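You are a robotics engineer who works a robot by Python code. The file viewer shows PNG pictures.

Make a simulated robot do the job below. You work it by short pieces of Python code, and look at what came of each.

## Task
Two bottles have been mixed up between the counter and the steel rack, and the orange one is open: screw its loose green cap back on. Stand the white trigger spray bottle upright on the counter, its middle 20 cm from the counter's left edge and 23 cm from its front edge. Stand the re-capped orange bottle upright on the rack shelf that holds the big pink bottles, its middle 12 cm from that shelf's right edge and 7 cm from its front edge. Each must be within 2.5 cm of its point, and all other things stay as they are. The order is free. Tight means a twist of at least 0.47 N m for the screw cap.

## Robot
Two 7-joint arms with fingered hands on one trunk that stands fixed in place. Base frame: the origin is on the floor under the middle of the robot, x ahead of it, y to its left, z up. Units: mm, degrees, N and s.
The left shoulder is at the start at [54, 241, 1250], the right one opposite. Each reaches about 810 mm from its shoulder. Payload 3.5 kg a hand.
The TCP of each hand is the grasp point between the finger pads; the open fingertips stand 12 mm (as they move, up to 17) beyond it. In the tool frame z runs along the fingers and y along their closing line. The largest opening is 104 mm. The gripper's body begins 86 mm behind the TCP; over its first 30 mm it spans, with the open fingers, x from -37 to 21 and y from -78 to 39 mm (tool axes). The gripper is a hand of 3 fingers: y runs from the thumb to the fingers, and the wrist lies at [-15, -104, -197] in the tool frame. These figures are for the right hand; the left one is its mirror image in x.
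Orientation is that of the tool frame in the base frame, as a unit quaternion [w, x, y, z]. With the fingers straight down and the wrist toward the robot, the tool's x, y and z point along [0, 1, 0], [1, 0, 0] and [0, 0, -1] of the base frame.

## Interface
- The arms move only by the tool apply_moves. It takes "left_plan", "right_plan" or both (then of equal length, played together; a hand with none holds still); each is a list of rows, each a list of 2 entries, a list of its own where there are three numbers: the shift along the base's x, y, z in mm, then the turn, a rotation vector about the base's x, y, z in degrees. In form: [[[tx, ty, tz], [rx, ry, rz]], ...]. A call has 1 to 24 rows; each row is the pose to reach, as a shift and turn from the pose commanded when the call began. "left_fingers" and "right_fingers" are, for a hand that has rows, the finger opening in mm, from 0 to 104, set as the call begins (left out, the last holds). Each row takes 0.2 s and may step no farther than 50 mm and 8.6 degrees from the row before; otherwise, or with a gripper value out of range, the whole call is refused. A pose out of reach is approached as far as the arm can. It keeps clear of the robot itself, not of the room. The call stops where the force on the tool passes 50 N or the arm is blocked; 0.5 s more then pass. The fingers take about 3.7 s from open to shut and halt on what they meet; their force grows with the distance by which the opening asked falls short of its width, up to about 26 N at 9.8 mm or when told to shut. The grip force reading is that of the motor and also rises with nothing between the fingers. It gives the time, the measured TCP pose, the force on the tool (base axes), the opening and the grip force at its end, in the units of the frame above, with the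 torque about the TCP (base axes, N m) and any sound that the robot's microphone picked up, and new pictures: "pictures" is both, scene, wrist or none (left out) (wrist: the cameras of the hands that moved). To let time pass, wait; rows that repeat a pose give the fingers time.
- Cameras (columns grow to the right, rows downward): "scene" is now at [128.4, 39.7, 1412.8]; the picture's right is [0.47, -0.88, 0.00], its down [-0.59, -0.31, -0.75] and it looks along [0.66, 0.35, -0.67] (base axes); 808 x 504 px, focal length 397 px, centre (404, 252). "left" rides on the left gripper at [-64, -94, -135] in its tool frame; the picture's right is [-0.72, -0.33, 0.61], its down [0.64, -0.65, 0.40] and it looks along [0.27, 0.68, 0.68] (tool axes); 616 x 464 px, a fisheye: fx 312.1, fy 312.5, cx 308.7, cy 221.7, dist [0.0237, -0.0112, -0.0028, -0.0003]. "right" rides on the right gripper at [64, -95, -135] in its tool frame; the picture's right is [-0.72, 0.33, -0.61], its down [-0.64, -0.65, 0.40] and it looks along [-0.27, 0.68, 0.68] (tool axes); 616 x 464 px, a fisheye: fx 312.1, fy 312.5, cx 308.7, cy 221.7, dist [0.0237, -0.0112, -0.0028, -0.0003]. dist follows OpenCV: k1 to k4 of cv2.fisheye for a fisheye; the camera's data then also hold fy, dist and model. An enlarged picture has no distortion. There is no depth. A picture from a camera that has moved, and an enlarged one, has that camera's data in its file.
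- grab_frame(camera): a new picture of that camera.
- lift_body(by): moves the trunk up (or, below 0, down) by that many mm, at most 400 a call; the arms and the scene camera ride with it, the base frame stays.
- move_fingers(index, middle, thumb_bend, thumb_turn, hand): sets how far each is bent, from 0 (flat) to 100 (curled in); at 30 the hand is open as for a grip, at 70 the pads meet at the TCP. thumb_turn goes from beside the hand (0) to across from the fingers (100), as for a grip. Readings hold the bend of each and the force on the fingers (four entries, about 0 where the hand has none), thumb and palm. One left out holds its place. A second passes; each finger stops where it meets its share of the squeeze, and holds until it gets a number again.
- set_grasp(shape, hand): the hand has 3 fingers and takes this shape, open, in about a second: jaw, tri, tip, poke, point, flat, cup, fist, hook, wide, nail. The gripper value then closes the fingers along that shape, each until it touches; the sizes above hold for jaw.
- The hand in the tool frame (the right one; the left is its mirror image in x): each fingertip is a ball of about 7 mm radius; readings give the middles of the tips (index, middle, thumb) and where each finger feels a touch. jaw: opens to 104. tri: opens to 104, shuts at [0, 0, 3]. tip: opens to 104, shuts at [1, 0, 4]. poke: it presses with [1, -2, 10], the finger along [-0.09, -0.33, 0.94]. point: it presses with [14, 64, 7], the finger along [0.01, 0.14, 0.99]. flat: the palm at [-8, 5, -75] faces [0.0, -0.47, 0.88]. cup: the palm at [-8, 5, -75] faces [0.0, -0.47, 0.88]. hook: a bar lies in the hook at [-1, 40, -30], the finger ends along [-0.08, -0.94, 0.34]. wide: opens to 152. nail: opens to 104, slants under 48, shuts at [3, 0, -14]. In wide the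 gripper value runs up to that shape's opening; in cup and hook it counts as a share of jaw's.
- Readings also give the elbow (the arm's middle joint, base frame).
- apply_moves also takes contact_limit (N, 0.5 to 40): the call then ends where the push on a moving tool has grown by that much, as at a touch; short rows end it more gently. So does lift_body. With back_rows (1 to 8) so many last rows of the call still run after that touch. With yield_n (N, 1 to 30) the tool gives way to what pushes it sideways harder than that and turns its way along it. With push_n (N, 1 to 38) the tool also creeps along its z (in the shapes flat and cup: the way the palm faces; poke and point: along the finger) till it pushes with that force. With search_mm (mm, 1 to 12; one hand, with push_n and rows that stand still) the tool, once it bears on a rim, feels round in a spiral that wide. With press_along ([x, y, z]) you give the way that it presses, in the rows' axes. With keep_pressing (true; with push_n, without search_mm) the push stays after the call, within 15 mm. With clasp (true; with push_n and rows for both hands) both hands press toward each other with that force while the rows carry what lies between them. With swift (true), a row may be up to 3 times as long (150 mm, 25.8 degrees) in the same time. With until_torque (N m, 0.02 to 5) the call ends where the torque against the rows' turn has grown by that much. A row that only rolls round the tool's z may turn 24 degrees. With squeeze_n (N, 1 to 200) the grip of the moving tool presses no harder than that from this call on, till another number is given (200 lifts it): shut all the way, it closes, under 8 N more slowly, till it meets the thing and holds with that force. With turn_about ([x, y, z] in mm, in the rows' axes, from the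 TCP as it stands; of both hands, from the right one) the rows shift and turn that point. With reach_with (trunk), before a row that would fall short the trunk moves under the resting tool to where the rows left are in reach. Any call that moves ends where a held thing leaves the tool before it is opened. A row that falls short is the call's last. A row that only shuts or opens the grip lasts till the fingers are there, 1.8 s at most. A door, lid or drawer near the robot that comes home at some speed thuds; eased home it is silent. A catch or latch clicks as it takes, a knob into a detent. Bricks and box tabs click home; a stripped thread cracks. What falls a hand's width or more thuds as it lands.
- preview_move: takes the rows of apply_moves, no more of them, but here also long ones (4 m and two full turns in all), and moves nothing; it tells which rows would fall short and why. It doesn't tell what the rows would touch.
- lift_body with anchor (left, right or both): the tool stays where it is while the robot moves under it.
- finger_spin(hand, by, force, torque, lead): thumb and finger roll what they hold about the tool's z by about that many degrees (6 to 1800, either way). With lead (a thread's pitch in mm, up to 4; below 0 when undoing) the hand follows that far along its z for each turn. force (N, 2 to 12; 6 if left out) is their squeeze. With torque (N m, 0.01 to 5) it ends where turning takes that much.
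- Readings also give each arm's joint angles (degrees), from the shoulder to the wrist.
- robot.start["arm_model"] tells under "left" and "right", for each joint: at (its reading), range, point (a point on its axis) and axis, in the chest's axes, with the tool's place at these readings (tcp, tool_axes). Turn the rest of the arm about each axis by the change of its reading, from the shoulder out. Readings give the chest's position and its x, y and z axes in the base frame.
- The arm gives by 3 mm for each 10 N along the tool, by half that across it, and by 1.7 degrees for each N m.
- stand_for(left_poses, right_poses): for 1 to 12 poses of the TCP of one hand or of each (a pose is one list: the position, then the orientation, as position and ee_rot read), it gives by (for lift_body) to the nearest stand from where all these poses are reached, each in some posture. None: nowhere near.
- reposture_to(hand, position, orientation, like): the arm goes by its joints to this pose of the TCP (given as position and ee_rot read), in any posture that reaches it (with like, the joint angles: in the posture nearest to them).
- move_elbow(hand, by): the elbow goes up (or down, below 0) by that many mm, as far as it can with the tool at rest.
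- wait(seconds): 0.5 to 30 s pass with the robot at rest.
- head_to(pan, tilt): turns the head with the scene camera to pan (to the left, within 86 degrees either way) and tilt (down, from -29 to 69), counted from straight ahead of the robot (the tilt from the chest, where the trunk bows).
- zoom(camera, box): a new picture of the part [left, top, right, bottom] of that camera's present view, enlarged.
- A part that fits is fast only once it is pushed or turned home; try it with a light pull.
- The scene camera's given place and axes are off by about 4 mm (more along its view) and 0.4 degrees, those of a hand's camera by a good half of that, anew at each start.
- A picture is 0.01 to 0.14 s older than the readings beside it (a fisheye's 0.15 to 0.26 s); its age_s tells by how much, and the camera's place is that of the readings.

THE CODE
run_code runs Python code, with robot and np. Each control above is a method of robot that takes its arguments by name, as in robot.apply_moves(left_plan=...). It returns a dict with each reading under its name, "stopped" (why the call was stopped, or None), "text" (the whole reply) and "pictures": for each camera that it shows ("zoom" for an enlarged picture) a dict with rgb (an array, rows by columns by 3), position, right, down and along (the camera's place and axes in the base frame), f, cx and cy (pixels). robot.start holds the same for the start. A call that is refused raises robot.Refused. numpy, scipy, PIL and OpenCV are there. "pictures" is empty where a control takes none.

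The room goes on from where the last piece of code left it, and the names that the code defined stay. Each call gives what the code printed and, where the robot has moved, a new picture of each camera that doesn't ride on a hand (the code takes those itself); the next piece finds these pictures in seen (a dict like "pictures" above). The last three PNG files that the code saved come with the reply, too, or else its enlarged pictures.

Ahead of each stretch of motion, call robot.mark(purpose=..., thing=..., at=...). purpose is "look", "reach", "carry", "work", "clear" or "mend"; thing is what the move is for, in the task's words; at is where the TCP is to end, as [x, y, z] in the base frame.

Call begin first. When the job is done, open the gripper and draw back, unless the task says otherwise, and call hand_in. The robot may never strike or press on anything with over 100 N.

Request:
begin()

```text
The code runs in /workdir/runs/start0.
time_s: 0.0
left_position: [359.6, 438.6, 1264.0]
left_ee_rot: [0.0, 0.707, 0.707, 0.0]
left_wrist_force: [0.2, 0.5, -0.6]
left_torque: [-0.04, 0.0, 0.0]
left_finger_gap: 103.9
left_finger_force: 0.0
left_shape: jaw
left_bend: [30.0, 30.0, 30.0, 97.0]
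left_finger forces: [0.0, 0.0, 0.1, 0.0, 0.0, 0.0]
left_fingertips: [[-5.1, 57.7, 3.2], [10.9, 58.8, 4.1], [0.2, -59.7, 2.1]]
left_joint angles: [18.8, 89.4, 33.3, 114.7, 93.6, -99.0, 24.7]
left_elbow: [76.7, 544.2, 1269.3]
right_position: [408.3, 34.9, 1284.7]
right_ee_rot: [0.0, 0.707, 0.707, 0.0]
right_wrist_force: [-0.3, 0.3, -0.3]
right_torque: [0.0, 0.01, 0.0]
right_finger_gap: 103.7
right_finger_force: 0.1
right_shape: jaw
right_bend: [30.0, 30.0, 30.0, 97.0]
right_finger forces: [0.0, 0.0, 0.0, 0.0, 0.0, 0.0]
right_fingertips: [[5.8, 58.0, 2.8], [-11.5, 58.7, 3.9], [0.1, -58.9, 2.7]]
right_joint angles: [122.5, 6.4, -72.5, 96.7, -98.2, 107.2, -92.5]
right_elbow: [318.7, -246.6, 1396.1]
trunk travel left (down, up): [-346.0, 409.0]
chest position: [33.3, -0.5, 1250.9]
chest axes: [[0.9956, 0.0004, -0.0938], [-0.0004, 1.0, 0.0], [0.0938, 0.0, 0.9956]]
head pan, tilt: [27.9, 41.8]
at 0 s; pictures: scene
```

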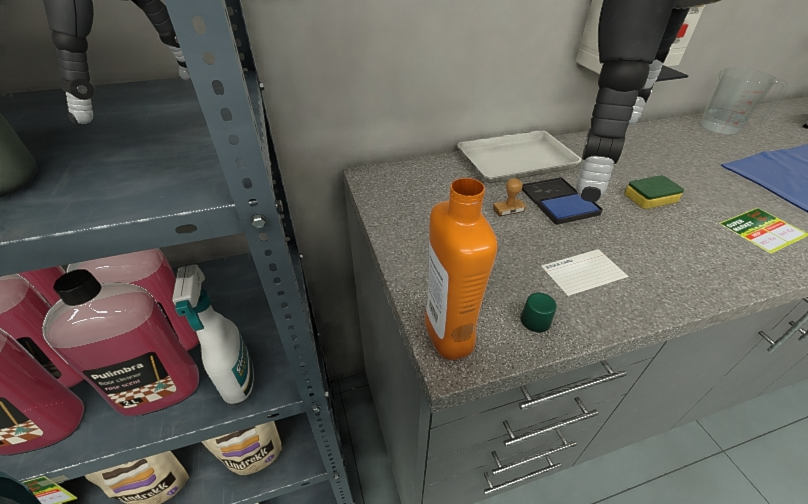

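```python
import json
from PIL import Image
s=robot.start
print(s.keys())
for k,v in s.items():
    if k not in('pictures','text'): print(k,v)
p=s['pictures']['scene']
print({k:v for k,v in p.items() if k!='rgb'})
Image.fromarray(p['rgb']).resize((1616,1008),Image.LANCZOS).save('s0.png')
l=robot.grab_frame(camera='left'); r=robot.grab_frame(camera='right')
print(l['text'])
Image.fromarray(l['pictures']['left']['rgb']).save('l0.png')
Image.fromarray(r['pictures']['right']['rgb']).save('r0.png')
print({k:v for k,v in l['pictures']['left'].items() if k!='rgb'})
print({k:v for k,v in r['pictures']['right'].items() if k!='rgb'})
```

```text
dict_keys(['stopped', 'text', 'time_s', 'left_position', 'left_ee_rot', 'left_wrist_force', 'left_torque', 'left_finger_gap', 'left_finger_force', 'left_shape', 'left_bend', 'left_finger forces', 'left_fingertips', 'left_joint angles', 'left_elbow', 'right_position', 'right_ee_rot', 'right_wrist_force', 'right_torque', 'right_finger_gap', 'right_finger_force', 'right_shape', 'right_bend', 'right_finger forces', 'right_fingertips', 'right_joint angles', 'right_elbow', 'trunk travel left (down, up)', 'chest position', 'chest axes', 'head pan, tilt', 'pictures', 'arm_model'])
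stopped None
time_s 0.0
left_position [359.6, 438.6, 1264.0]
left_ee_rot [0.0, 0.707, 0.707, 0.0]
left_wrist_force [0.2, 0.5, -0.6]
left_torque [-0.04, 0.0, 0.0]
left_finger_gap 103.9
left_finger_force 0.0
left_shape jaw
left_bend [30.0, 30.0, 30.0, 97.0]
left_finger forces [0.0, 0.0, 0.1, 0.0, 0.0, 0.0]
left_fingertips [[-5.1, 57.7, 3.2], [10.9, 58.8, 4.1], [0.2, -59.7, 2.1]]
left_joint angles [18.8, 89.4, 33.3, 114.7, 93.6, -99.0, 24.7]
left_elbow [76.7, 544.2, 1269.3]
right_position [408.3, 34.9, 1284.7]
right_ee_rot [0.0, 0.707, 0.707, 0.0]
right_wrist_force [-0.3, 0.3, -0.3]
right_torque [0.0, 0.01, 0.0]
right_finger_gap 103.7
right_finger_force 0.1
right_shape jaw
right_bend [30.0, 30.0, 30.0, 97.0]
right_finger forces [0.0, 0.0, 0.0, 0.0, 0.0, 0.0]
right_fingertips [[5.8, 58.0, 2.8], [-11.5, 58.7, 3.9], [0.1, -58.9, 2.7]]
right_joint angles [122.5, 6.4, -72.5, 96.7, -98.2, 107.2, -92.5]
right_elbow [318.7, -246.6, 1396.1]
trunk travel left (down, up) [-346.0, 409.0]
chest position [33.3, -0.5, 1250.9]
chest axes [[0.9956, 0.0004, -0.0938], [-0.0004, 1.0, 0.0], [0.0938, 0.0, 0.9956]]
head pan, tilt [27.9, 41.8]
arm_model {'left': {'at': [18.81, 89.43, 33.27, 114.69, 93.6, -99.03, 24.71], 'range': [[-66.0, 170.0], [-23.0, 147.0], [-147.0, 147.0], [2.0, 144.0], [-164.0, 164.0], [-115.0, 115.0], [-172.0, 172.0]], 'point': [[20.0, 173.5, 0.0], [20.0, 240.5, 0.0], [20.3, 331.0, -0.9], [38.6, 542.3, 19.8], [95.7, 531.7, 93.2], [201.2, 453.5, 229.7], [238.2, 453.5, 189.0]], 'axis': [[0.0, -1.0, 0.0], [0.9466, 0.0, 0.3224], [-0.0032, -0.9999, 0.0095], [0.7889, -0.0084, -0.6145], [-0.557, 0.4127, -0.7207], [-0.3086, -0.9085, -0.2817], [-0.674, -0.0001, 0.7387]], 'slides': [False, False, False, False, False, False, False], 'tcp': [323.6, 438.4, 43.1], 'tool_axes': [[-0.0001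, 1.0, 0.0], [0.9956, 0.0001, 0.0937], [0.0937, 0.0, -0.9956]]}, 'right': {'at': [122.49, 6.41, -72.47, 96.69, -98.23, 107.24, -92.5], 'range': [[-66.0, 170.0], [-23.0, 147.0], [-147.0, 147.0], [2.0, 144.0], [-164.0, 164.0], [-115.0, 115.0], [-172.0, 172.0]], 'point': [[20.0, -173.5, 0.0], [20.0, -240.5, 0.0], [95.8, -250.6, 48.3], [270.7, -247.0, 169.9], [279.3, -162.0, 208.2], [247.3, 18.7, 254.9], [284.4, 18.7, 214.3]], 'axis': [[0.0, -1.0, 0.0], [0.5371, 0.0, -0.8435], [0.8382, -0.1116, 0.5338], [-0.5405, -0.2993, 0.7863], [-0.1692, 0.9542, 0.2469], [-0.7383, 0.0433, -0.6731], [0.6737, 0.0001, -0.739]], 'slides': [False, False, False, False, False, False, False], 'tcp': [369.7, 33.8, 68.3], 'tool_axes': [[-0.0004, 1.0, -0.0002], [0.9956, 0.0004, 0.0933], [0.0933, -0.0002, -0.9956]]}}
{'position': array([ 128.4,   39.7, 1412.8]), 'right': array([ 0.4677, -0.8839,  0.    ]), 'down': array([-0.5893, -0.3118, -0.7453]), 'along': array([ 0.6588,  0.3486, -0.6667]), 'f': 397.3, 'cx': 404.0, 'cy': 252.0, 'age_s': 0.046}
taken
{'position': array([ 264.9,  373.9, 1400.9]), 'right': array([-0.326 , -0.7187, -0.6142]), 'down': array([-0.6525,  0.6411, -0.4038]), 'along': array([ 0.6841,  0.2692, -0.6779]), 'f': 312.1, 'cx': 308.7, 'cy': 221.7, 'fy': 312.5, 'dist': array([ 0.0237, -0.0112, -0.0028, -0.0003]), 'model': 'fisheye', 'age_s': 0.199}
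{'position': array([ 312.8,   97.4, 1421.1]), 'right': array([ 0.3272, -0.7187,  0.6135]), 'down': array([-0.652 , -0.6416, -0.4039]), 'along': array([ 0.6839, -0.2678, -0.6787]), 'f': 312.1, 'cx': 308.7, 'cy': 221.7, 'fy': 312.5, 'dist': array([ 0.0237, -0.0112, -0.0028, -0.0003]), 'model': 'fisheye', 'age_s': 0.199}
at 0 s; pictures: s0.png, l0.png, r0.png
```

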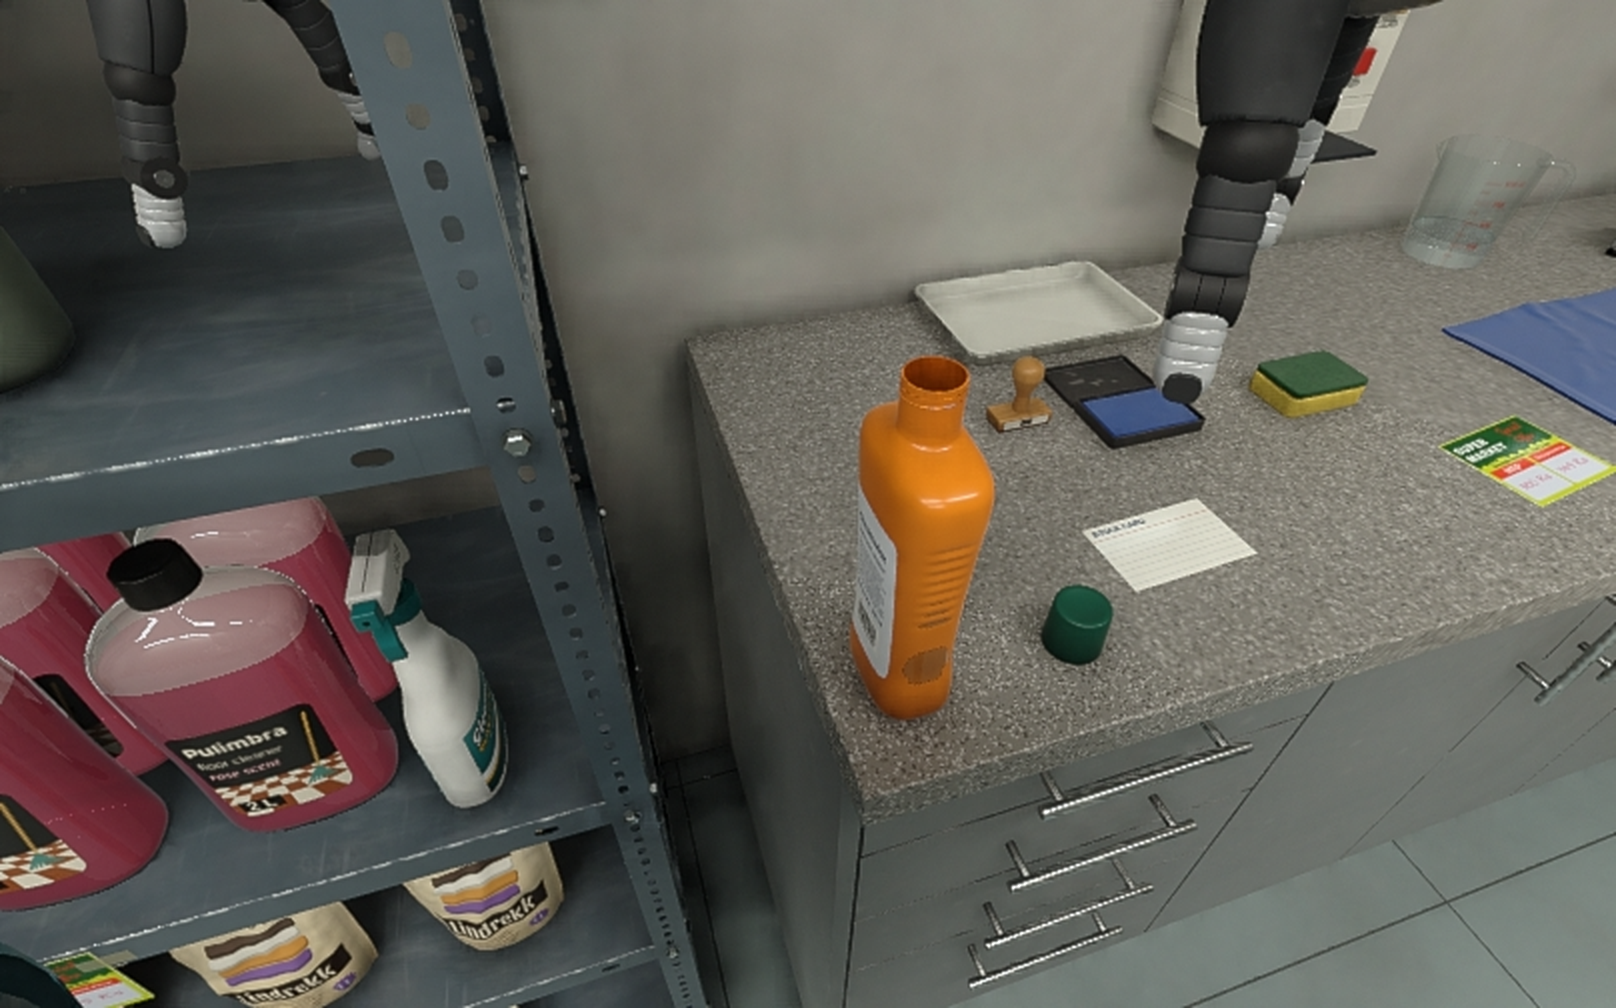

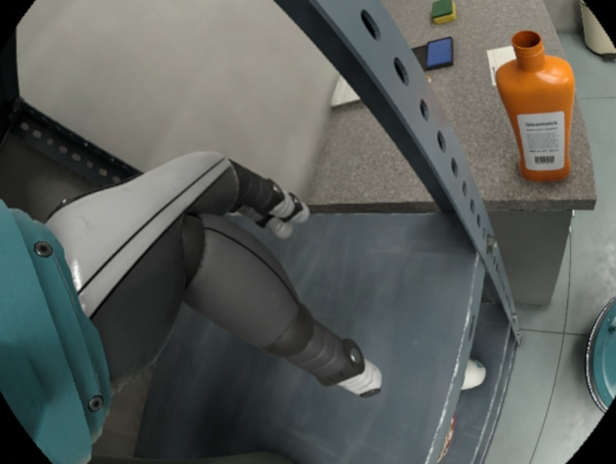

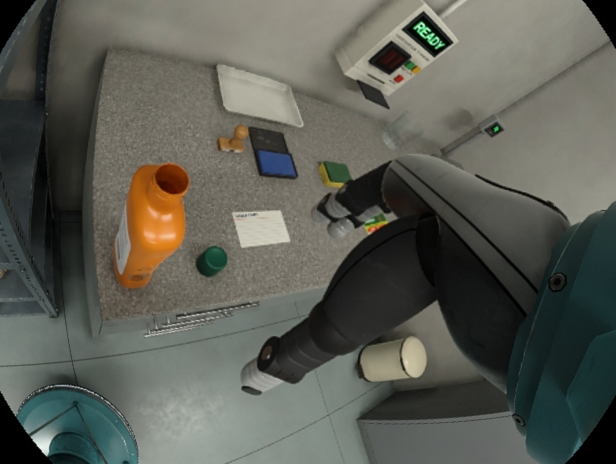

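```python
import cv2
from scipy.spatial.transform import Rotation as R
np.set_printoptions(precision=1,suppress=True,linewidth=160)
S0=p; L0=l['pictures']['left']; R0=r['pictures']['right']
def ray(c,u,v):
    if c.get('model')=='fisheye':
        K=np.array([[c['f'],0,c['cx']],[0,c['fy'],c['cy']],[0,0,1]],float)
        xy=cv2.fisheye.undistortPoints(np.array([[[u,v]]],float),K,np.array(c['dist'],float))[0,0]
        x,y=xy
    else:
        x=(u-c['cx'])/c['f']; y=(v-c['cy'])/c.get('fy',c['f'])
    d=x*np.array(c['right'])+y*np.array(c['down'])+np.array(c['along'])
    return np.array(c['position'],float), d/np.linalg.norm(d)
def onz(c,u,v,z):
    o,d=ray(c,u,v); return o+d*(z-o[2])/d[2]
def tri(*obs):
    A=np.zeros((3,3));b=np.zeros(3);rs=[ray(*o) for o in obs]
    for o,d in rs:
        M=np.eye(3)-np.outer(d,d);A+=M;b+=M@o
    P=np.linalg.solve(A,b)
    return P,[round(float(np.linalg.norm(np.cross(P-o,d))),1) for o,d in rs]
def proj(c,P):
    P=np.atleast_2d(np.array(P,float))-np.array(c['position'])
    X=np.stack([P@np.array(c['right']),P@np.array(c['down']),P@np.array(c['along'])],1)
    if c.get('model')=='fisheye':
        rr=np.hypot(X[:,0],X[:,1]); th=np.arctan2(rr,X[:,2]); k=c['dist']
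        td=th*(1+k[0]*th**2+k[1]*th**4+k[2]*th**6+k[3]*th**8)
        return np.stack([c['cx']+c['f']*td*X[:,0]/rr,c['cy']+c['fy']*td*X[:,1]/rr],1)
    return np.stack([c['cx']+c['f']*X[:,0]/X[:,2],c['cy']+c.get('fy',c['f'])*X[:,1]/X[:,2]],1)
def zoom(cam,box,name):
    z=robot.zoom(camera=cam,box=box)['pictures']['zoom']
    Image.fromarray(z['rgb']).save(name); print(name,z['rgb'].shape,{k:v for k,v in z.items() if k!='rgb'})
    return z
print('bottle mouth',tri((S0,467.5,187),(L0,527,40),(R0,172,179)))
print('counter front-left',tri((S0,431.5,410),(L0,595,202),(R0,101,319)))
print('counter back-left',tri((S0,344,171),(R0,109,49)))
print('cap top',tri((S0,541,303),(R0,215,257)))
print('card',tri((S0,599,250),(R0,281,211)),tri((S0,569,294),(R0,241,247)),tri((S0,542,266),(R0,233,212),(L0,487,50)),tri((S0,628,276),(R0,290,241)))
Z1=zoom('scene',[400,160,600,380],'z1.png')
Z2=zoom('scene',[120,230,340,450],'z2.png')
```

```text
bottle mouth (array([ 480.9,  146.3, 1177. ]), [5.2, 3.9, 4.9])
counter front-left (array([378.2, 125.5, 895.7]), [4.6, 2.2, 3.2])
counter back-left (array([799.5, 548.2, 924.1]), [7.6, 7.6])
cap top (array([560.7,  40.3, 971.1]), [1.8, 1.8])
card (array([760.5, -21.3, 944. ]), [2.0, 2.0]) (array([627.5,   6.6, 942.7]), [0.7, 0.7]) (array([648.1,  60.2, 996.5]), [25.5, 9.1, 34.4]) (array([715.7, -72.6, 942.2]), [0.9, 0.9])
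z1.png (504, 808, 3) {'position': array([ 128.4,   39.7, 1412.8]), 'right': array([ 0.5, -0.9,  0. ]), 'down': array([-0.6, -0.3, -0.7]), 'along': array([ 0.7,  0.3, -0.7]), 'f': 910.2, 'cx': 184.1, 'cy': 210.8, 'age_s': 0.046}
z2.png (504, 808, 3) {'position': array([ 128.4,   39.7, 1412.8]), 'right': array([ 0.5, -0.9,  0. ]), 'down': array([-0.6, -0.3, -0.7]), 'along': array([ 0.7,  0.3, -0.7]), 'f': 910.2, 'cx': 802.6, 'cy': 50.4, 'age_s': 0.046}
at 0 s; pictures: z1.png, z2.png
```

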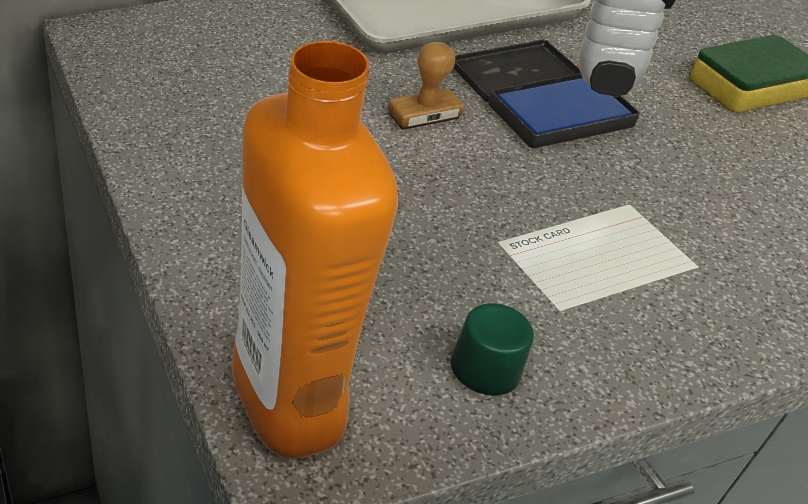

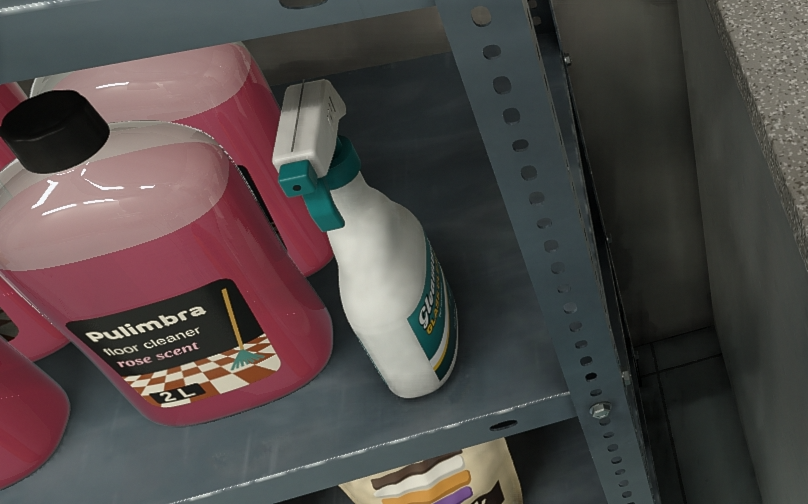

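```python
np.set_printoptions(precision=3,suppress=True,linewidth=160)
def zoom(cam,box,name):
    z=robot.zoom(camera=cam,box=box)['pictures']['zoom']
    Image.fromarray(z['rgb']).save(name); print(name,z['rgb'].shape,z['f'])
    return z
ZR1=zoom('right',[90,140,310,330],'zr1.png')
ZL1=zoom('left',[420,10,616,220],'zl1.png')
ZS1=zoom('scene',[410,240,650,430],'zs1.png')
```

```text
zr1.png (616, 616, 3) 699.2
zl1.png (616, 616, 3) 288.0
zs1.png (504, 808, 3) 1053.9
at 0 s; pictures: zr1.png, zl1.png, zs1.png
```

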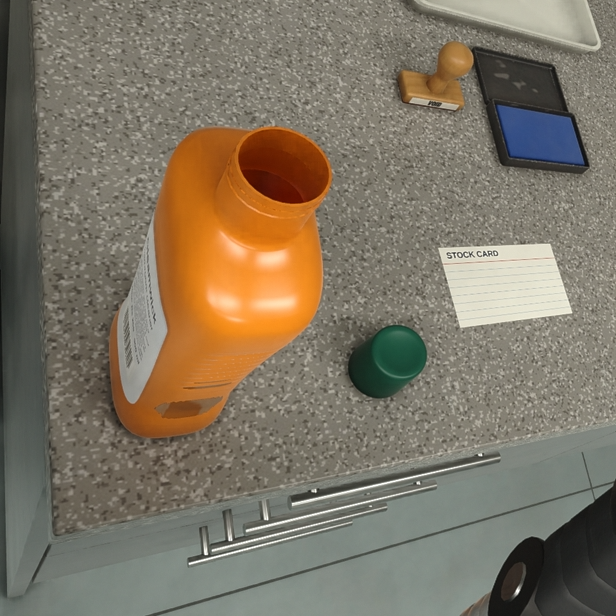

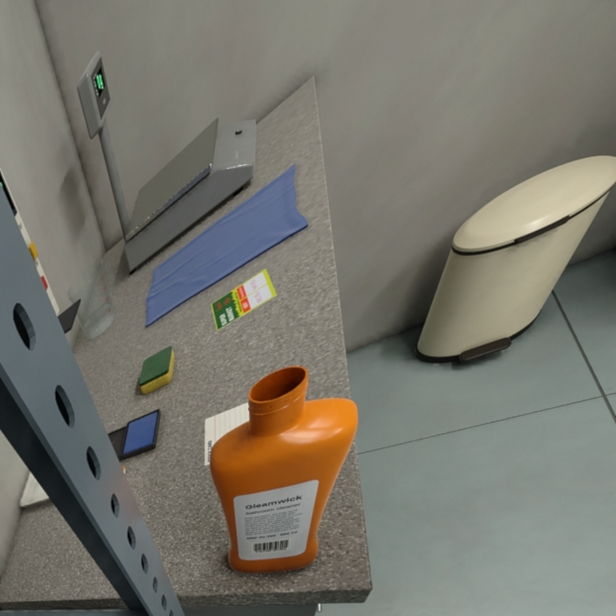

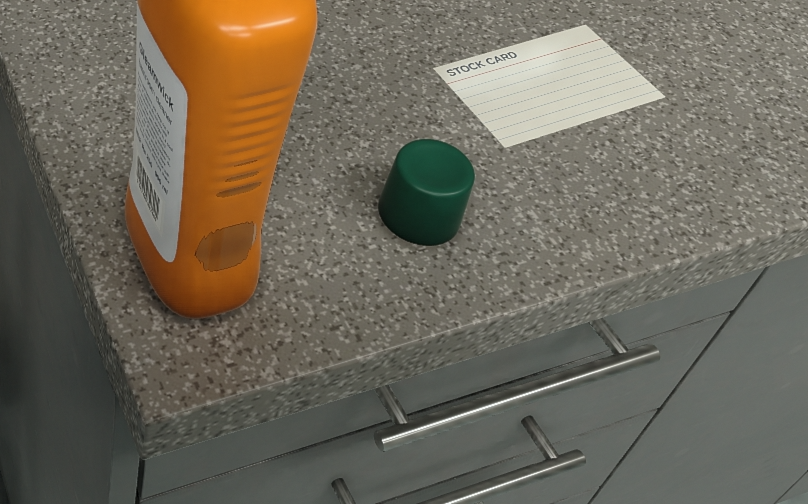

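```python
print('card',tri((ZS1,433.5,68),(ZR1,438,248)),tri((ZS1,586,25),(ZR1,552.5,243)),tri((ZS1,665,97),(ZR1,573,314)),tri((ZS1,505,147),(ZR1,460,327)),sep='\n')
print('card L',tri((ZS1,433.5,68),(ZR1,438,248),(ZL1,204.5,464)),tri((ZS1,586,25),(ZR1,552.5,243),(ZL1,204.5,419)),sep='\n')
print('mouth',tri((Z1,329.5,62),(ZR1,285,165),(ZL1,278.5,384)),tri((Z1,329.5,62),(ZR1,285,165)))
print('cap top',tri((ZS1,435,167),(ZR1,399,351)))
print('corner',tri((ZS1,143,424),(ZR1,53,535),(ZL1,371.5,589)),tri((ZS1,143,424),(ZR1,53,535)))
ZL2=zoom('left',[470,20,590,190],'zl2.png')
ZL3=zoom('left',[400,150,600,400],'zl3.png')
ZS2=zoom('scene',[330,150,480,440],'zs2.png')
```

```text
card
(array([673.311,  59.445, 942.848]), [2.9, 2.9])
(array([762.38 , -21.285, 944.242]), [3.0, 3.0])
(array([712.081, -73.699, 944.908]), [2.0, 2.0])
(array([629.852,   5.55 , 937.866]), [2.3, 2.3])
card L
(array([690.724,  59.78 , 922.672]), [4.1, 4.8, 2.8])
(array([786.378, -24.673, 920.217]), [4.8, 5.5, 4.6])
mouth (array([ 480.418,  146.119, 1177.728]), [4.9, 4.8, 3.7]) (array([ 472.722,  143.01 , 1187.764]), [3.7, 3.7])
cap top (array([560.429,  38.798, 972.354]), [2.5, 2.5])
corner (array([377.59 , 126.123, 913.489]), [4.0, 5.0, 2.0]) (array([377.093, 125.282, 918.324]), [4.3, 4.3])
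zl2.png (616, 616, 3) 594.6
zl3.png (616, 616, 3) 464.7
zs2.png (504, 808, 3) 690.5
at 0 s; pictures: zl2.png, zl3.png, zs2.png
```

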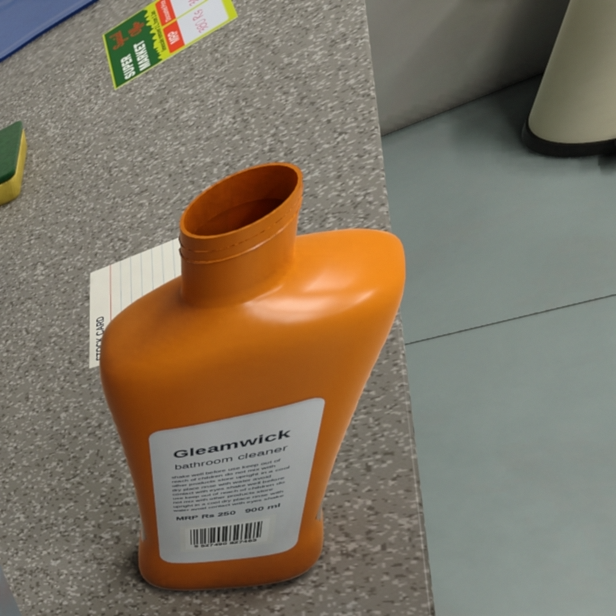

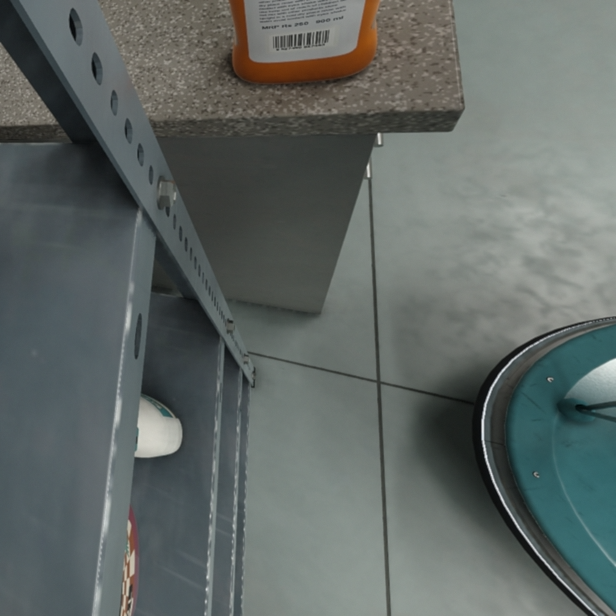

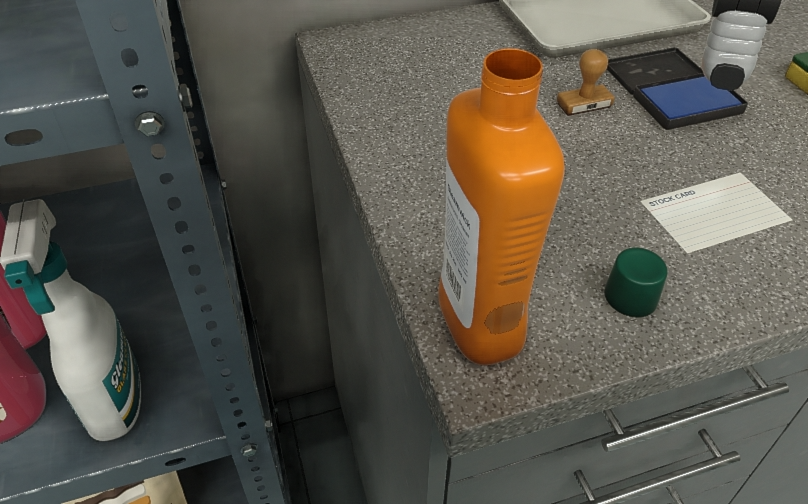

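```python
robot.mark(purpose="look",thing="steel rack and white trigger spray bottle",at=[359.6,438.6,1264.0])
h=robot.head_to(pan=62,tilt=42)
print(h['text'])
S1=h['pictures']['scene']
print({k:v for k,v in S1.items() if k!='rgb'})
Image.fromarray(S1['rgb']).resize((1616,1008),Image.LANCZOS).save('s1.png')
```

```text
time_s: 1.4
left_position: [359.8, 438.5, 1263.9]
left_ee_rot: [0.0, 0.707, 0.707, 0.0]
left_wrist_force: [0.0, 0.0, 0.4]
left_torque: [0.0, 0.01, 0.0]
left_finger_gap: 103.9
left_finger_force: 0.1
left_shape: jaw
left_bend: [30.0, 30.0, 30.0, 97.0]
left_finger forces: [0.0, 0.1, 0.0, 0.0, 0.0, 0.0]
left_fingertips: [[-5.1, 57.7, 3.2], [10.9, 58.8, 4.1], [0.2, -59.7, 2.1]]
left_joint angles: [18.8, 89.4, 33.3, 114.7, 93.6, -99.0, 24.7]
left_elbow: [76.7, 544.2, 1269.3]
right_position: [408.3, 34.8, 1284.8]
right_ee_rot: [0.0, 0.707, 0.707, 0.0]
right_wrist_force: [0.3, 0.6, 0.6]
right_torque: [-0.03, -0.03, 0.02]
right_finger_gap: 103.7
right_finger_force: 0.0
right_shape: jaw
right_bend: [30.0, 30.0, 30.0, 97.0]
right_finger forces: [0.0, 0.1, 0.0, 0.0, 0.1, 0.0]
right_fingertips: [[5.8, 58.0, 2.8], [-11.5, 58.7, 3.9], [0.1, -58.9, 2.7]]
right_joint angles: [122.5, 6.4, -72.5, 96.7, -98.2, 107.2, -92.5]
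right_elbow: [318.7, -246.6, 1396.1]
trunk travel left (down, up): [-346.0, 409.0]
chest position: [33.3, -0.5, 1250.9]
chest axes: [[0.9956, 0.0, -0.0938], [0.0, 1.0, 0.0], [0.0938, 0.0, 0.9956]]
head pan, tilt: [61.9, 42.0]
{'position': array([  93.4,   74.6, 1412.6]), 'right': array([ 0.882, -0.471,  0.   ]), 'down': array([-0.315, -0.59 , -0.744]), 'along': array([ 0.35 ,  0.656, -0.668]), 'f': 397.3, 'cx': 404.0, 'cy': 252.0, 'age_s': 0.044}
at 1 s; pictures: scene, s1.png
```

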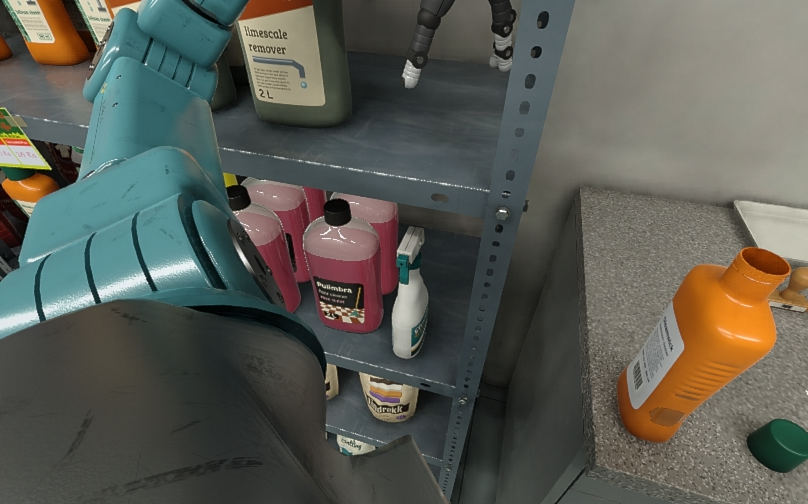

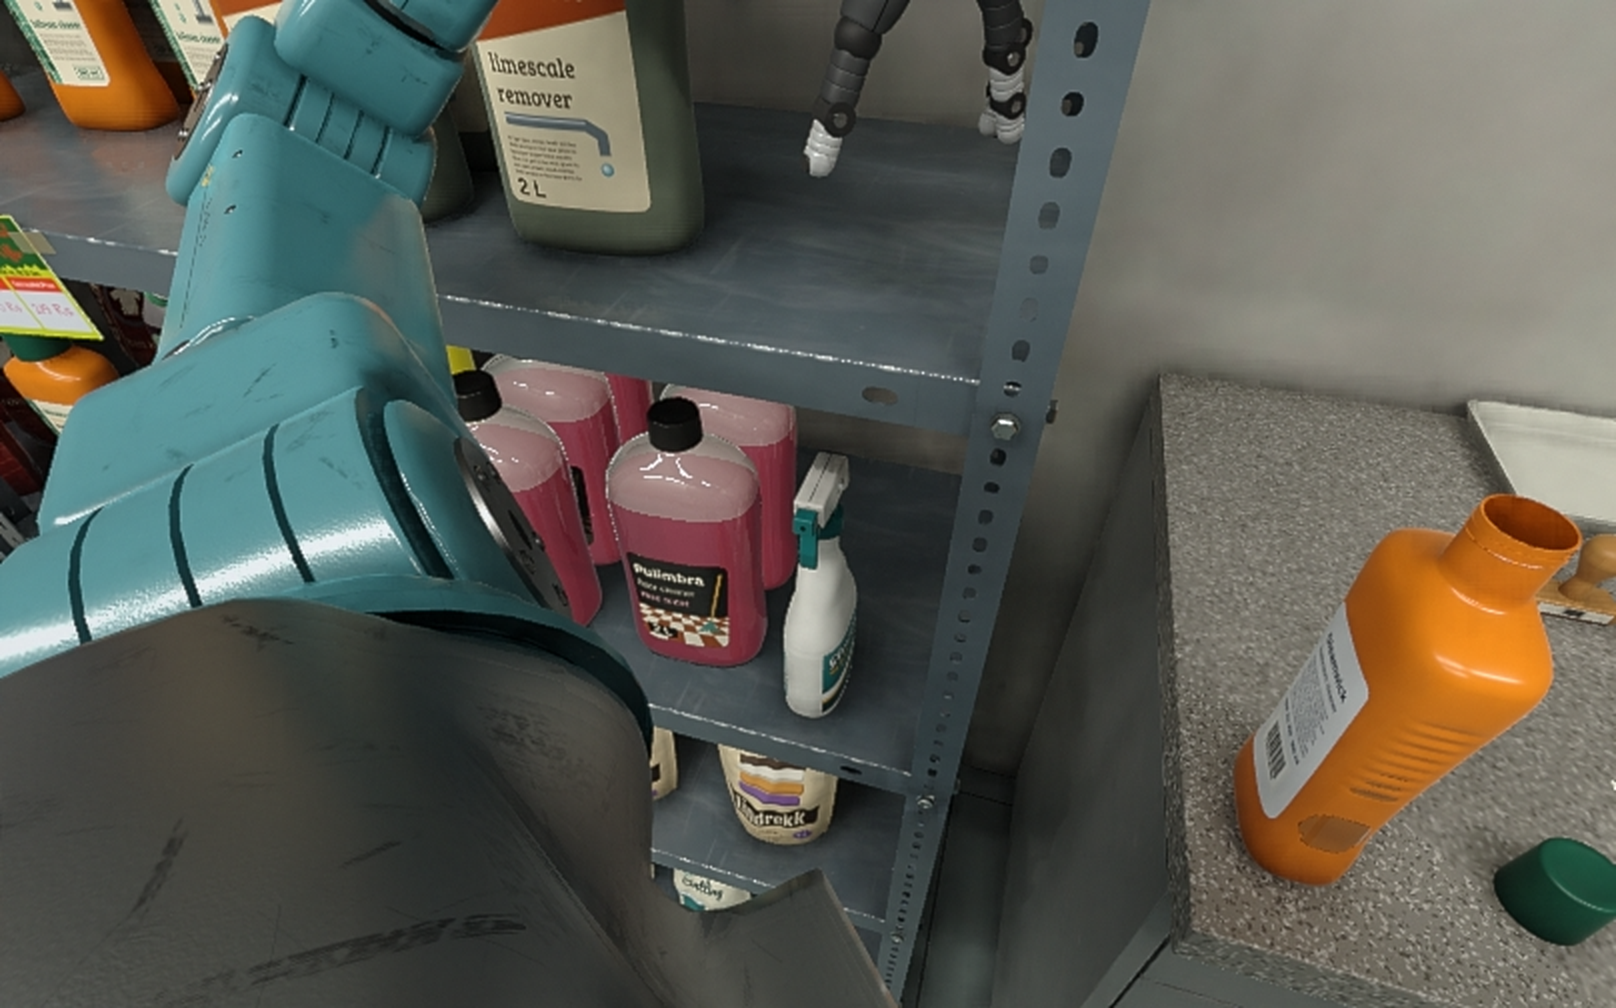

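```python
ZS3=zoom('scene',[300,190,560,430],'zs3.png')
ZS4=zoom('scene',[380,0,620,240],'zs4.png')
ZS5=zoom('scene',[560,230,808,504],'zs5.png')
print('upper bolt',tri((S0,258,221.5),(S1,502.5,213.5),(ZL3,169,194)))
print('lower bolt',tri((Z2,600,411),(S1,463,401),(ZL3,231,325)))
print('upper slot',tri((S0,186,228.5),(S1,439.5,197.5),(ZL3,139,336)))
print('upper shelf/post',tri((S0,235,205),(S1,489,191),(ZL3,140,209)))
print('lower shelf/post',tri((Z2,569,393),(S1,456,387),(ZL3,221,339)))
```

```text
zs3.png (504, 808, 3) 834.3
zs4.png (504, 808, 3) 834.3
zs5.png (504, 808, 3) 730.8
upper bolt (array([ 357.881,  339.095, 1149.729]), [1.1, 1.2, 0.1])
lower bolt (array([358.267, 339.314, 726.41 ]), [1.5, 1.7, 2.6])
upper slot (array([ 311.075,  392.977, 1153.646]), [1.4, 1.4, 2.5])
upper shelf/post (array([ 349.766,  355.974, 1171.874]), [1.2, 0.9, 1.7])
lower shelf/post (array([349.69 , 357.047, 754.295]), [1.4, 0.9, 0.9])
at 1 s; pictures: zs3.png, zs4.png, zs5.png
```

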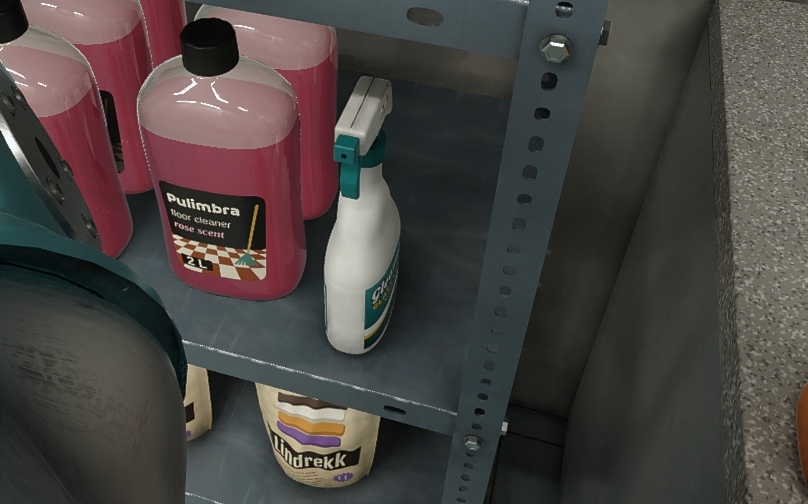

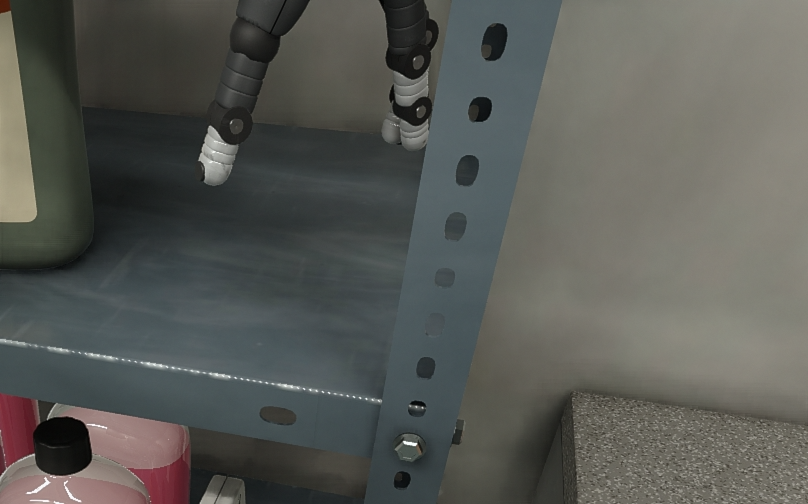

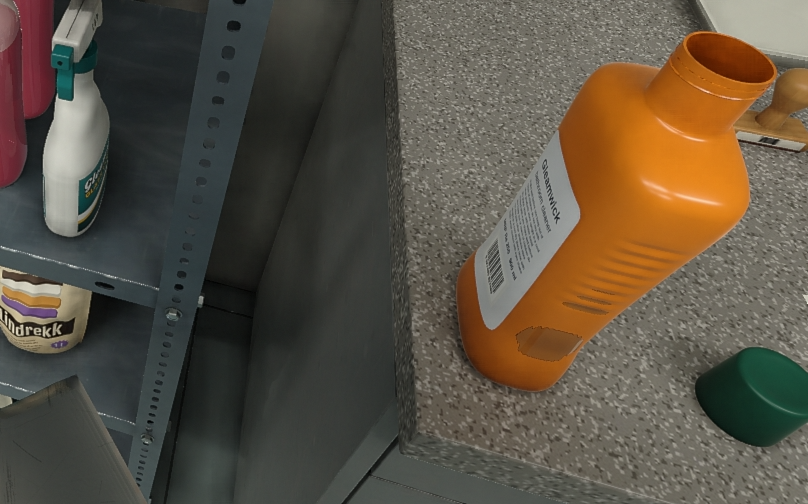

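```python
from scipy.optimize import least_squares
for c in (S0,S1,Z1,Z2,ZS1,ZS2,ZS3,ZS4,ZS5): c['cam']='scene'
for c in (L0,ZL1,ZL2,ZL3): c['cam']='left'
for c in (R0,ZR1): c['cam']='right'
def zoom(cam,box,name):
    z=robot.zoom(camera=cam,box=box)['pictures']['zoom']; z['cam']=cam
    Image.fromarray(z['rgb']).save(name); print(name,z['rgb'].shape,z['f'])
    return z
print(ZL2['along'],L0['along'],ZR1['along'],R0['along'])
CAL={k:np.zeros(6) for k in('scene','left','right')}
def cor(c,cal=None):
    e=(cal or CAL)[c['cam']]
    M=np.stack([c['right'],c['down'],c['along']],1)
    M2=M@R.from_rotvec(np.radians(e[3:])).as_matrix()
    d=dict(c); d['position']=np.array(c['position'])+M@e[:3]; d['right'],d['down'],d['along']=M2.T
    return d
def Q(q): return R.from_quat([q[1],q[2],q[3],q[0]])
def toq(Rm):
    q=Rm.as_quat(); return [float(q[3]),float(q[0]),float(q[1]),float(q[2])]
def tips(rd,hand): return np.array(rd[hand+'_position'])+Q(rd[hand+'_ee_rot']).apply(rd[hand+'_fingertips'])
print(proj(ZS4,tips(h,'left')),proj(Z1,tips(s,'right')),proj(S0,tips(s,'right')),proj(S0,tips(s,'left')),proj(L0,tips(s,'left')),proj(R0,tips(s,'right')),sep='\n')
ZL4=zoom('left',[240,170,420,410],'zl4.png')
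ZR2=zoom('right',[220,180,400,410],'zr2.png')
ZR3=zoom('right',[70,20,330,200],'zr3.png')
print(proj(ZL4,tips(h,'left')),proj(ZR2,tips(h,'right')))
```

```text
[ 0.684  0.269 -0.678] [ 0.684  0.269 -0.678] [ 0.684 -0.268 -0.679] [ 0.684 -0.268 -0.679]
[[419.047 157.486]
 [401.805 150.266]
 [224.462 189.715]]
[[645.179 -88.103]
 [699.032 -75.545]
 [607.447  87.616]]
[[605.26  121.53 ]
 [628.766 127.011]
 [588.79  198.231]]
[[206.749  85.511]
 [197.451  83.62 ]
 [ 96.994 124.673]]
[[299.328 214.94 ]
 [283.65  229.101]
 [365.856 378.594]]
[[316.804 210.815]
 [333.51  226.802]
 [248.982 373.422]]
zl4.png (616, 616, 3) 692.2
zr2.png (616, 616, 3) 731.1
zr3.png (616, 616, 3) 494.0
[[228.308 105.254]
 [193.429 136.651]
 [388.551 502.299]] [[322.908  75.197]
 [362.155 112.633]
 [150.871 489.247]]
at 1 s; pictures: zl4.png, zr2.png, zr3.png
```

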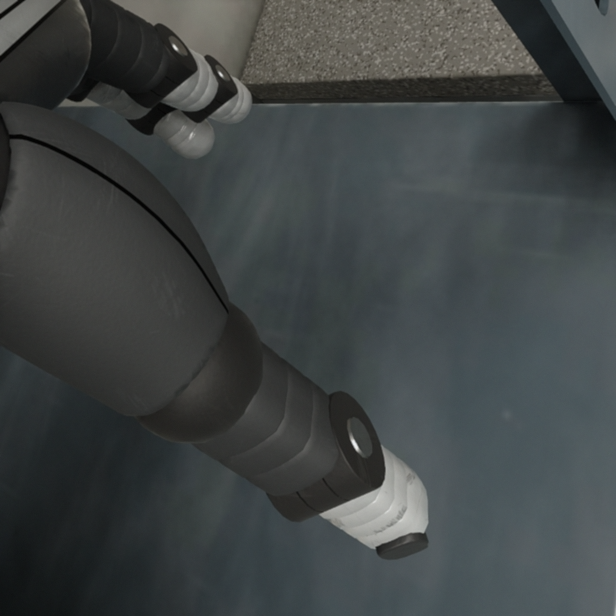

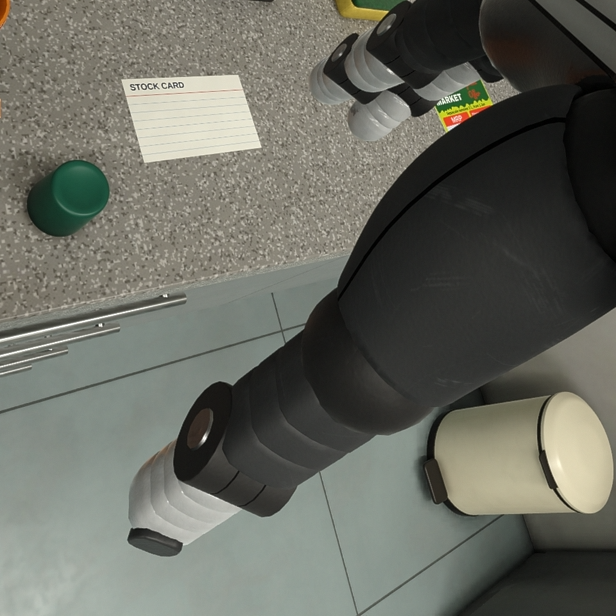

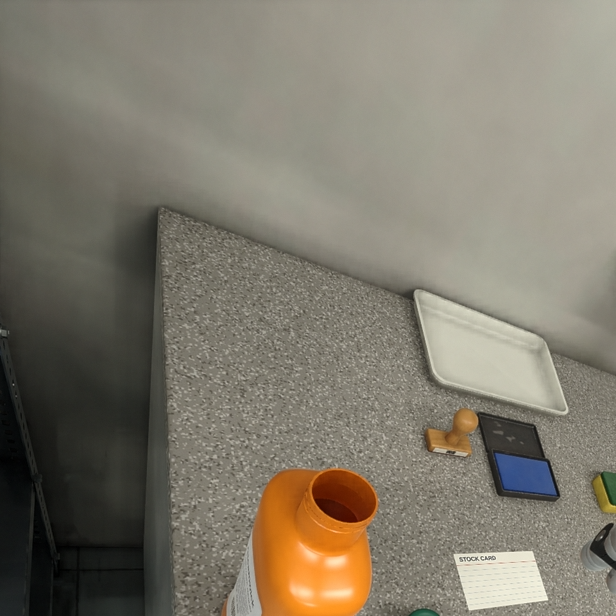

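```python
PTS={
'cardA':[(ZS1,433.5,68),(ZR1,438,248),(ZL2,89,368)],
'cardB':[(ZS1,586,25),(ZR1,552.5,243),(ZL2,90,273)],
'cardC':[(ZS1,665,97),(ZR1,573,314)],
'cardD':[(ZS1,505,147),(ZR1,460,327)],
'mouth':[(Z1,329.5,62),(ZR1,285,165),(ZL2,241.5,200),(ZS5,729.5,58)],
'cFL':[(ZS1,143,424),(ZR1,53,535),(ZL3,463,110),(ZS5,415,436)],
'cFLb':[(ZS1,144,458),(ZL3,453,131),(ZS5,402,451)],
'cBL':[(ZS2,298,33),(ZS4,574,393),(ZR3,161,207)],
'boltU':[(ZS2,149.5,125),(ZS4,408,448),(ZL3,172,193)],
'boltL':[(Z2,600,411),(ZS3,471,443),(ZL3,232,325)],
'slotU':[(ZS2,24,137),(ZS4,277,415),(ZL3,139,336)],
'shU':[(ZS2,108,96),(ZS4,381,401),(ZL3,140,209)],
'shL':[(Z2,569,393),(ZS3,457,413),(ZL3,221,339)],
'cap':[(ZS1,435,167),(ZR1,399,351)],
'knob':[(Z1,436.5,59),(ZR1,456,59)],
'flyA':[(S0,720,222.5),(ZL2,114,89)],
'flyB':[(S0,759,208),(ZL2,104,36)],
'tile':[(ZL3,378,381),(R0,71,361)],
}
TL=tips(h,'left');TR=tips(h,'right')
KNOWN=[(ZS4,412,138,TL[0],2.5),(ZS4,394,133,TL[1],2.5),(ZS4,216,173,TL[2],2.5),(Z1,607,70,TR[2],3),
 (ZL4,230,102,TL[0],2.5),(ZL4,192,136,TL[1],2.5),(ZR2,332,82,TR[0],2.5),(ZR2,371,118,TR[1],2.5)]
PLANE=['cardA','cardB','cardC','cardD','cFL','cBL','flyA','flyB']
def bundle(PTS,KNOWN,extra=None):
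    names=list(PTS); X0=np.concatenate([np.zeros(18),[918]]+[tri(*PTS[n])[0] for n in names])
    def res(X):
        cal={'scene':X[:6],'left':X[6:12],'right':X[12:18]}; P=dict(zip(names,X[19:].reshape(-1,3)))
        r=list(X[:6]/np.array([4,4,6,.4,.4,.4]))+list(X[6:12]/np.array([2.3,2.3,3.5,.25,.25,.25]))+list(X[12:18]/np.array([2.3,2.3,3.5,.25,.25,.25]))
        for n in names:
            for c,u,v in PTS[n]:
                r+=list((proj(cor(c,cal),P[n])[0]-[u,v])/(2.5 if n in('cFL','shU','shL','tile') else 1.0))
        for c,u,v,T,sg in KNOWN:
            o,d=ray(cor(c,cal),u,v); r+=list(np.cross(T-o,d)/sg)
        for n in PLANE: r.append((P[n][2]-X[18])/1.0)
        r.append(P['tile'][2]/2)
        r+=list((P['boltU']-P['boltL'])[:2]/1.0); r+=list((P['shU']-P['shL'])[:2]/1.0)
        if extra: r+=extra(P,X)
        return np.array(r)
    sol=least_squares(res,X0,loss='soft_l1'); X=sol.x
    cov=np.linalg.inv(sol.jac.T@sol.jac); sd=np.sqrt(np.diag(cov))
    print('cost',sol.cost,len(sol.fun)-len(X),'max',np.abs(sol.fun).max()); print(X[:18].reshape(3,6),X[18],sd[18])
    P=dict(zip(names,X[19:].reshape(-1,3)))
    for i,n in enumerate(names): print(n,P[n].round(1),sd[19+3*i:22+3*i].round(1))
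    return {'scene':X[:6],'left':X[6:12],'right':X[12:18]},P,X[18]
CAL,P,ZC=bundle(PTS,KNOWN)
```

```text
cost 15.269295197743851 80 max 2.0092293133902217
[[ 2.065  2.896  6.856 -0.362  0.36   0.142]
 [-0.684 -0.086 -1.152  0.03   0.011 -0.277]
 [-2.564 -0.851 -0.97   0.017  0.012 -0.104]] 912.0062895304053 3.5635551211432865
cardA [697.4  56.5 912.3] [3.8 1.3 3.5]
cardB [792.4 -28.7 912. ] [4.6 1.8 3.6]
cardC [740.4 -84.4 912.2] [4.3 1.9 3.7]
cardD [647.2   0.5 912.1] [3.6 1.3 3.7]
mouth [ 481.8  144.5 1174.3] [2.2 0.9 1.9]
cFL [377.4 124.  911.6] [2.  1.2 3.6]
cFLb [377.7 122.8 876.7] [1.9 0.9 3.5]
cBL [811.6 555.3 912. ] [5.5 3.8 3.7]
boltU [ 361.3  335.9 1141.3] [1.7 1.4 2. ]
boltL [361.  336.2 714.9] [1.9 1.6 4.4]
slotU [ 315.5  392.2 1143.3] [1.6 1.6 2. ]
shU [ 354.3  354.5 1162.5] [1.9 1.7 2.4]
shL [353.9 354.6 741.3] [2.  1.9 5.4]
cap [571.6  35.8 952.4] [3.6 1.1 4.1]
knob [823.6 154.3 978.7] [8.2 1.8 5.8]
flyA [ 991.2 -235.   912.1] [6.4 3.3 3.7]
flyB [1087.3 -309.5  911.7] [7.3 4.1 3.7]
tile [271.1 172.2   0. ] [4.4 5.1 2. ]
at 1 s; pictures: none, as the robot has not moved
```

```python
C0=P['cFL'].copy()
print('front edge',[onz(cor(c),u,v,ZC).round(1) for c,u,v in[(ZS1,808,222),(ZS1,500,315),(ZR1,600,421),(ZL2,366,0),(ZL2,433,600)]])
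print('shelf edge',[onz(cor(c),u,v,741.5).round(1) for c,u,v in[(Z2,180,501),(Z2,400,438),(ZS3,185,341)]])
print('ushelf edge',[onz(cor(c),u,v,1162.5).round(1) for c,u,v in[(ZS4,0,340),(S1,50,120),(S0,0,243.5)]])
TH=np.radians(44.8)
EW=np.array([np.cos(TH),np.sin(TH),0]); EU=np.array([np.sin(TH),-np.cos(TH),0]); EZ=np.array([0,0,1.])
def room(Pb): 
    d=np.array(Pb,float)-[C0[0],C0[1],0]; return np.stack([d@EU,d@EW,d@EZ],-1)
def base(r): 
    r=np.array(r,float); return np.array([C0[0],C0[1],0])+r@np.stack([EU,EW,EZ])
for n in P: print(n,room(P[n]).round(1))
print('front edge',[room(onz(cor(c),u,v,ZC)).round(1) for c,u,v in[(ZS1,808,222),(ZS1,500,315),(ZR1,600,421),(ZL2,366,0),(ZL2,433,600)]])
print('shelf edge',[room(onz(cor(c),u,v,741.5)).round(1) for c,u,v in[(Z2,180,501),(Z2,400,438),(ZS3,185,341)]])
print('ushelf edge',[room(onz(cor(c),u,v,1162.5)).round(1) for c,u,v in[(ZS4,0,340),(S1,50,120),(S0,0,243.5),(ZL3,0,143),(ZL3,70,143),(ZL4,260,104),(ZS4,100,108)]])
def topview(c,z,u0,u1,w0,w1,sc=2,grid=50):
    uu,ww=np.meshgrid(np.arange(u0,u1,1/sc),np.arange(w1,w0,-1/sc))
    px=proj(cor(c),base(np.stack([uu.ravel(),ww.ravel(),np.full(uu.size,z)],1))).astype(np.float32)
    im=cv2.remap(c['rgb'],px[:,0].reshape(uu.shape),px[:,1].reshape(uu.shape),cv2.INTER_CUBIC).copy()
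    ov=im.copy()
    for u in range(int(np.ceil(u0/grid))*grid,u1,grid):
        x=int((u-u0)*sc); cv2.line(ov,(x,0),(x,im.shape[0]),(255,255,0),1); cv2.putText(im,str(u),(x+2,12),0,.4,(255,255,255)); cv2.putText(ov,str(u),(x+2,12),0,.4,(255,255,255))
    for w in range(int(np.ceil(w0/grid))*grid,w1,grid):
        y=int((w1-w)*sc); cv2.line(ov,(0,y),(im.shape[1],y),(255,255,0),1); cv2.putText(im,str(w),(2,y-2),0,.4,(255,255,255)); cv2.putText(ov,str(w),(2,y-2),0,.4,(255,255,255))
    return cv2.addWeighted(im,.7,ov,.3,0)
Image.fromarray(np.hstack([topview(Z2,741.5,-500,-100,100,450),topview(ZS3,741.5,-500,-100,100,450)])).save('t1.png')
Image.fromarray(np.hstack([topview(S0,ZC,-30,370,-30,420),topview(ZR1,ZC,-30,370,-30,420)])).save('t2.png')
Image.fromarray(np.hstack([topview(ZL3,741.5,-500,-100,100,450),topview(ZL1,ZC,-30,370,-30,320)])).save('t3.png')
print('shoulders',room([54,241,1250]),room([54,-241,1250]),'origin',room([0,0,0]))
```

```text
front edge [array([ 669.8, -167.5,  912. ]), array([522.4, -20.1, 912. ]), array([ 662.3, -158.4,  912. ]), array([ 816.4, -316.3,  912. ]), array([387.9, 112.8, 912. ])]
shelf edge [array([162.6, 546.4, 741.5]), array([267. , 443.3, 741.5]), array([173.8, 534.6, 741.5])]
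ushelf edge [array([ 199.1,  508.9, 1162.5]), array([ -86.6,  796.3, 1162.5]), array([ 206.5,  501.9, 1162.5])]
cardA [273.3 179.5 912.3]
cardB [400.8 186.9 912. ]
cardC [403.6 110.8 912.2]
cardD [277.7 104.5 912.1]
mouth [  59.1   88.5 1174.3]
cFL [  0.    0.  911.6]
cFLb [  1.   -0.6 876.7]
cBL [ -0.1 612.  912. ]
boltU [-161.7  137.9 1141.3]
boltL [-162.1  137.9  714.9]
slotU [-234.   145.1 1143.3]
shU [-179.9  146.  1162.5]
shL [-180.2  145.8  741.3]
cap [199.4  75.7 952.4]
knob [292.9 338.  978.7]
flyA [687.3 182.6 912.1]
flyB [807.8 198.3 911.7]
tile [-109.1  -41.5    0. ]
front edge [array([412.9,   2.1, 912. ]), array([204.4,   1.4, 912. ]), array([401.1,   3.2, 912. ]), array([621.7,   1.3, 912. ]), array([ 15.4,  -0.5, 912. ])]
shelf edge [array([-451.1,  145.2,  741.5]), array([-304.4,  146.7,  741.5]), array([-434.8,  144.9,  741.5])]
ushelf edge [array([-398.8,  144.7, 1162.5]), array([-804. ,  144.5, 1162.5]), array([-388.6,  145.1, 1162.5]), array([-143.9,  224.1, 1162.5]), array([-144. ,  183.3, 1162.5]), array([-144.7,  330.5, 1162.5]), array([-510.9,  576.8, 1162.5])]
shoulders [-310.912 -147.014 1250.   ] [  31.101 -486.648 1250.   ] origin [-177.956 -355.148    0.   ]
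at 1 s; pictures: t1.png, t2.png, t3.png
```

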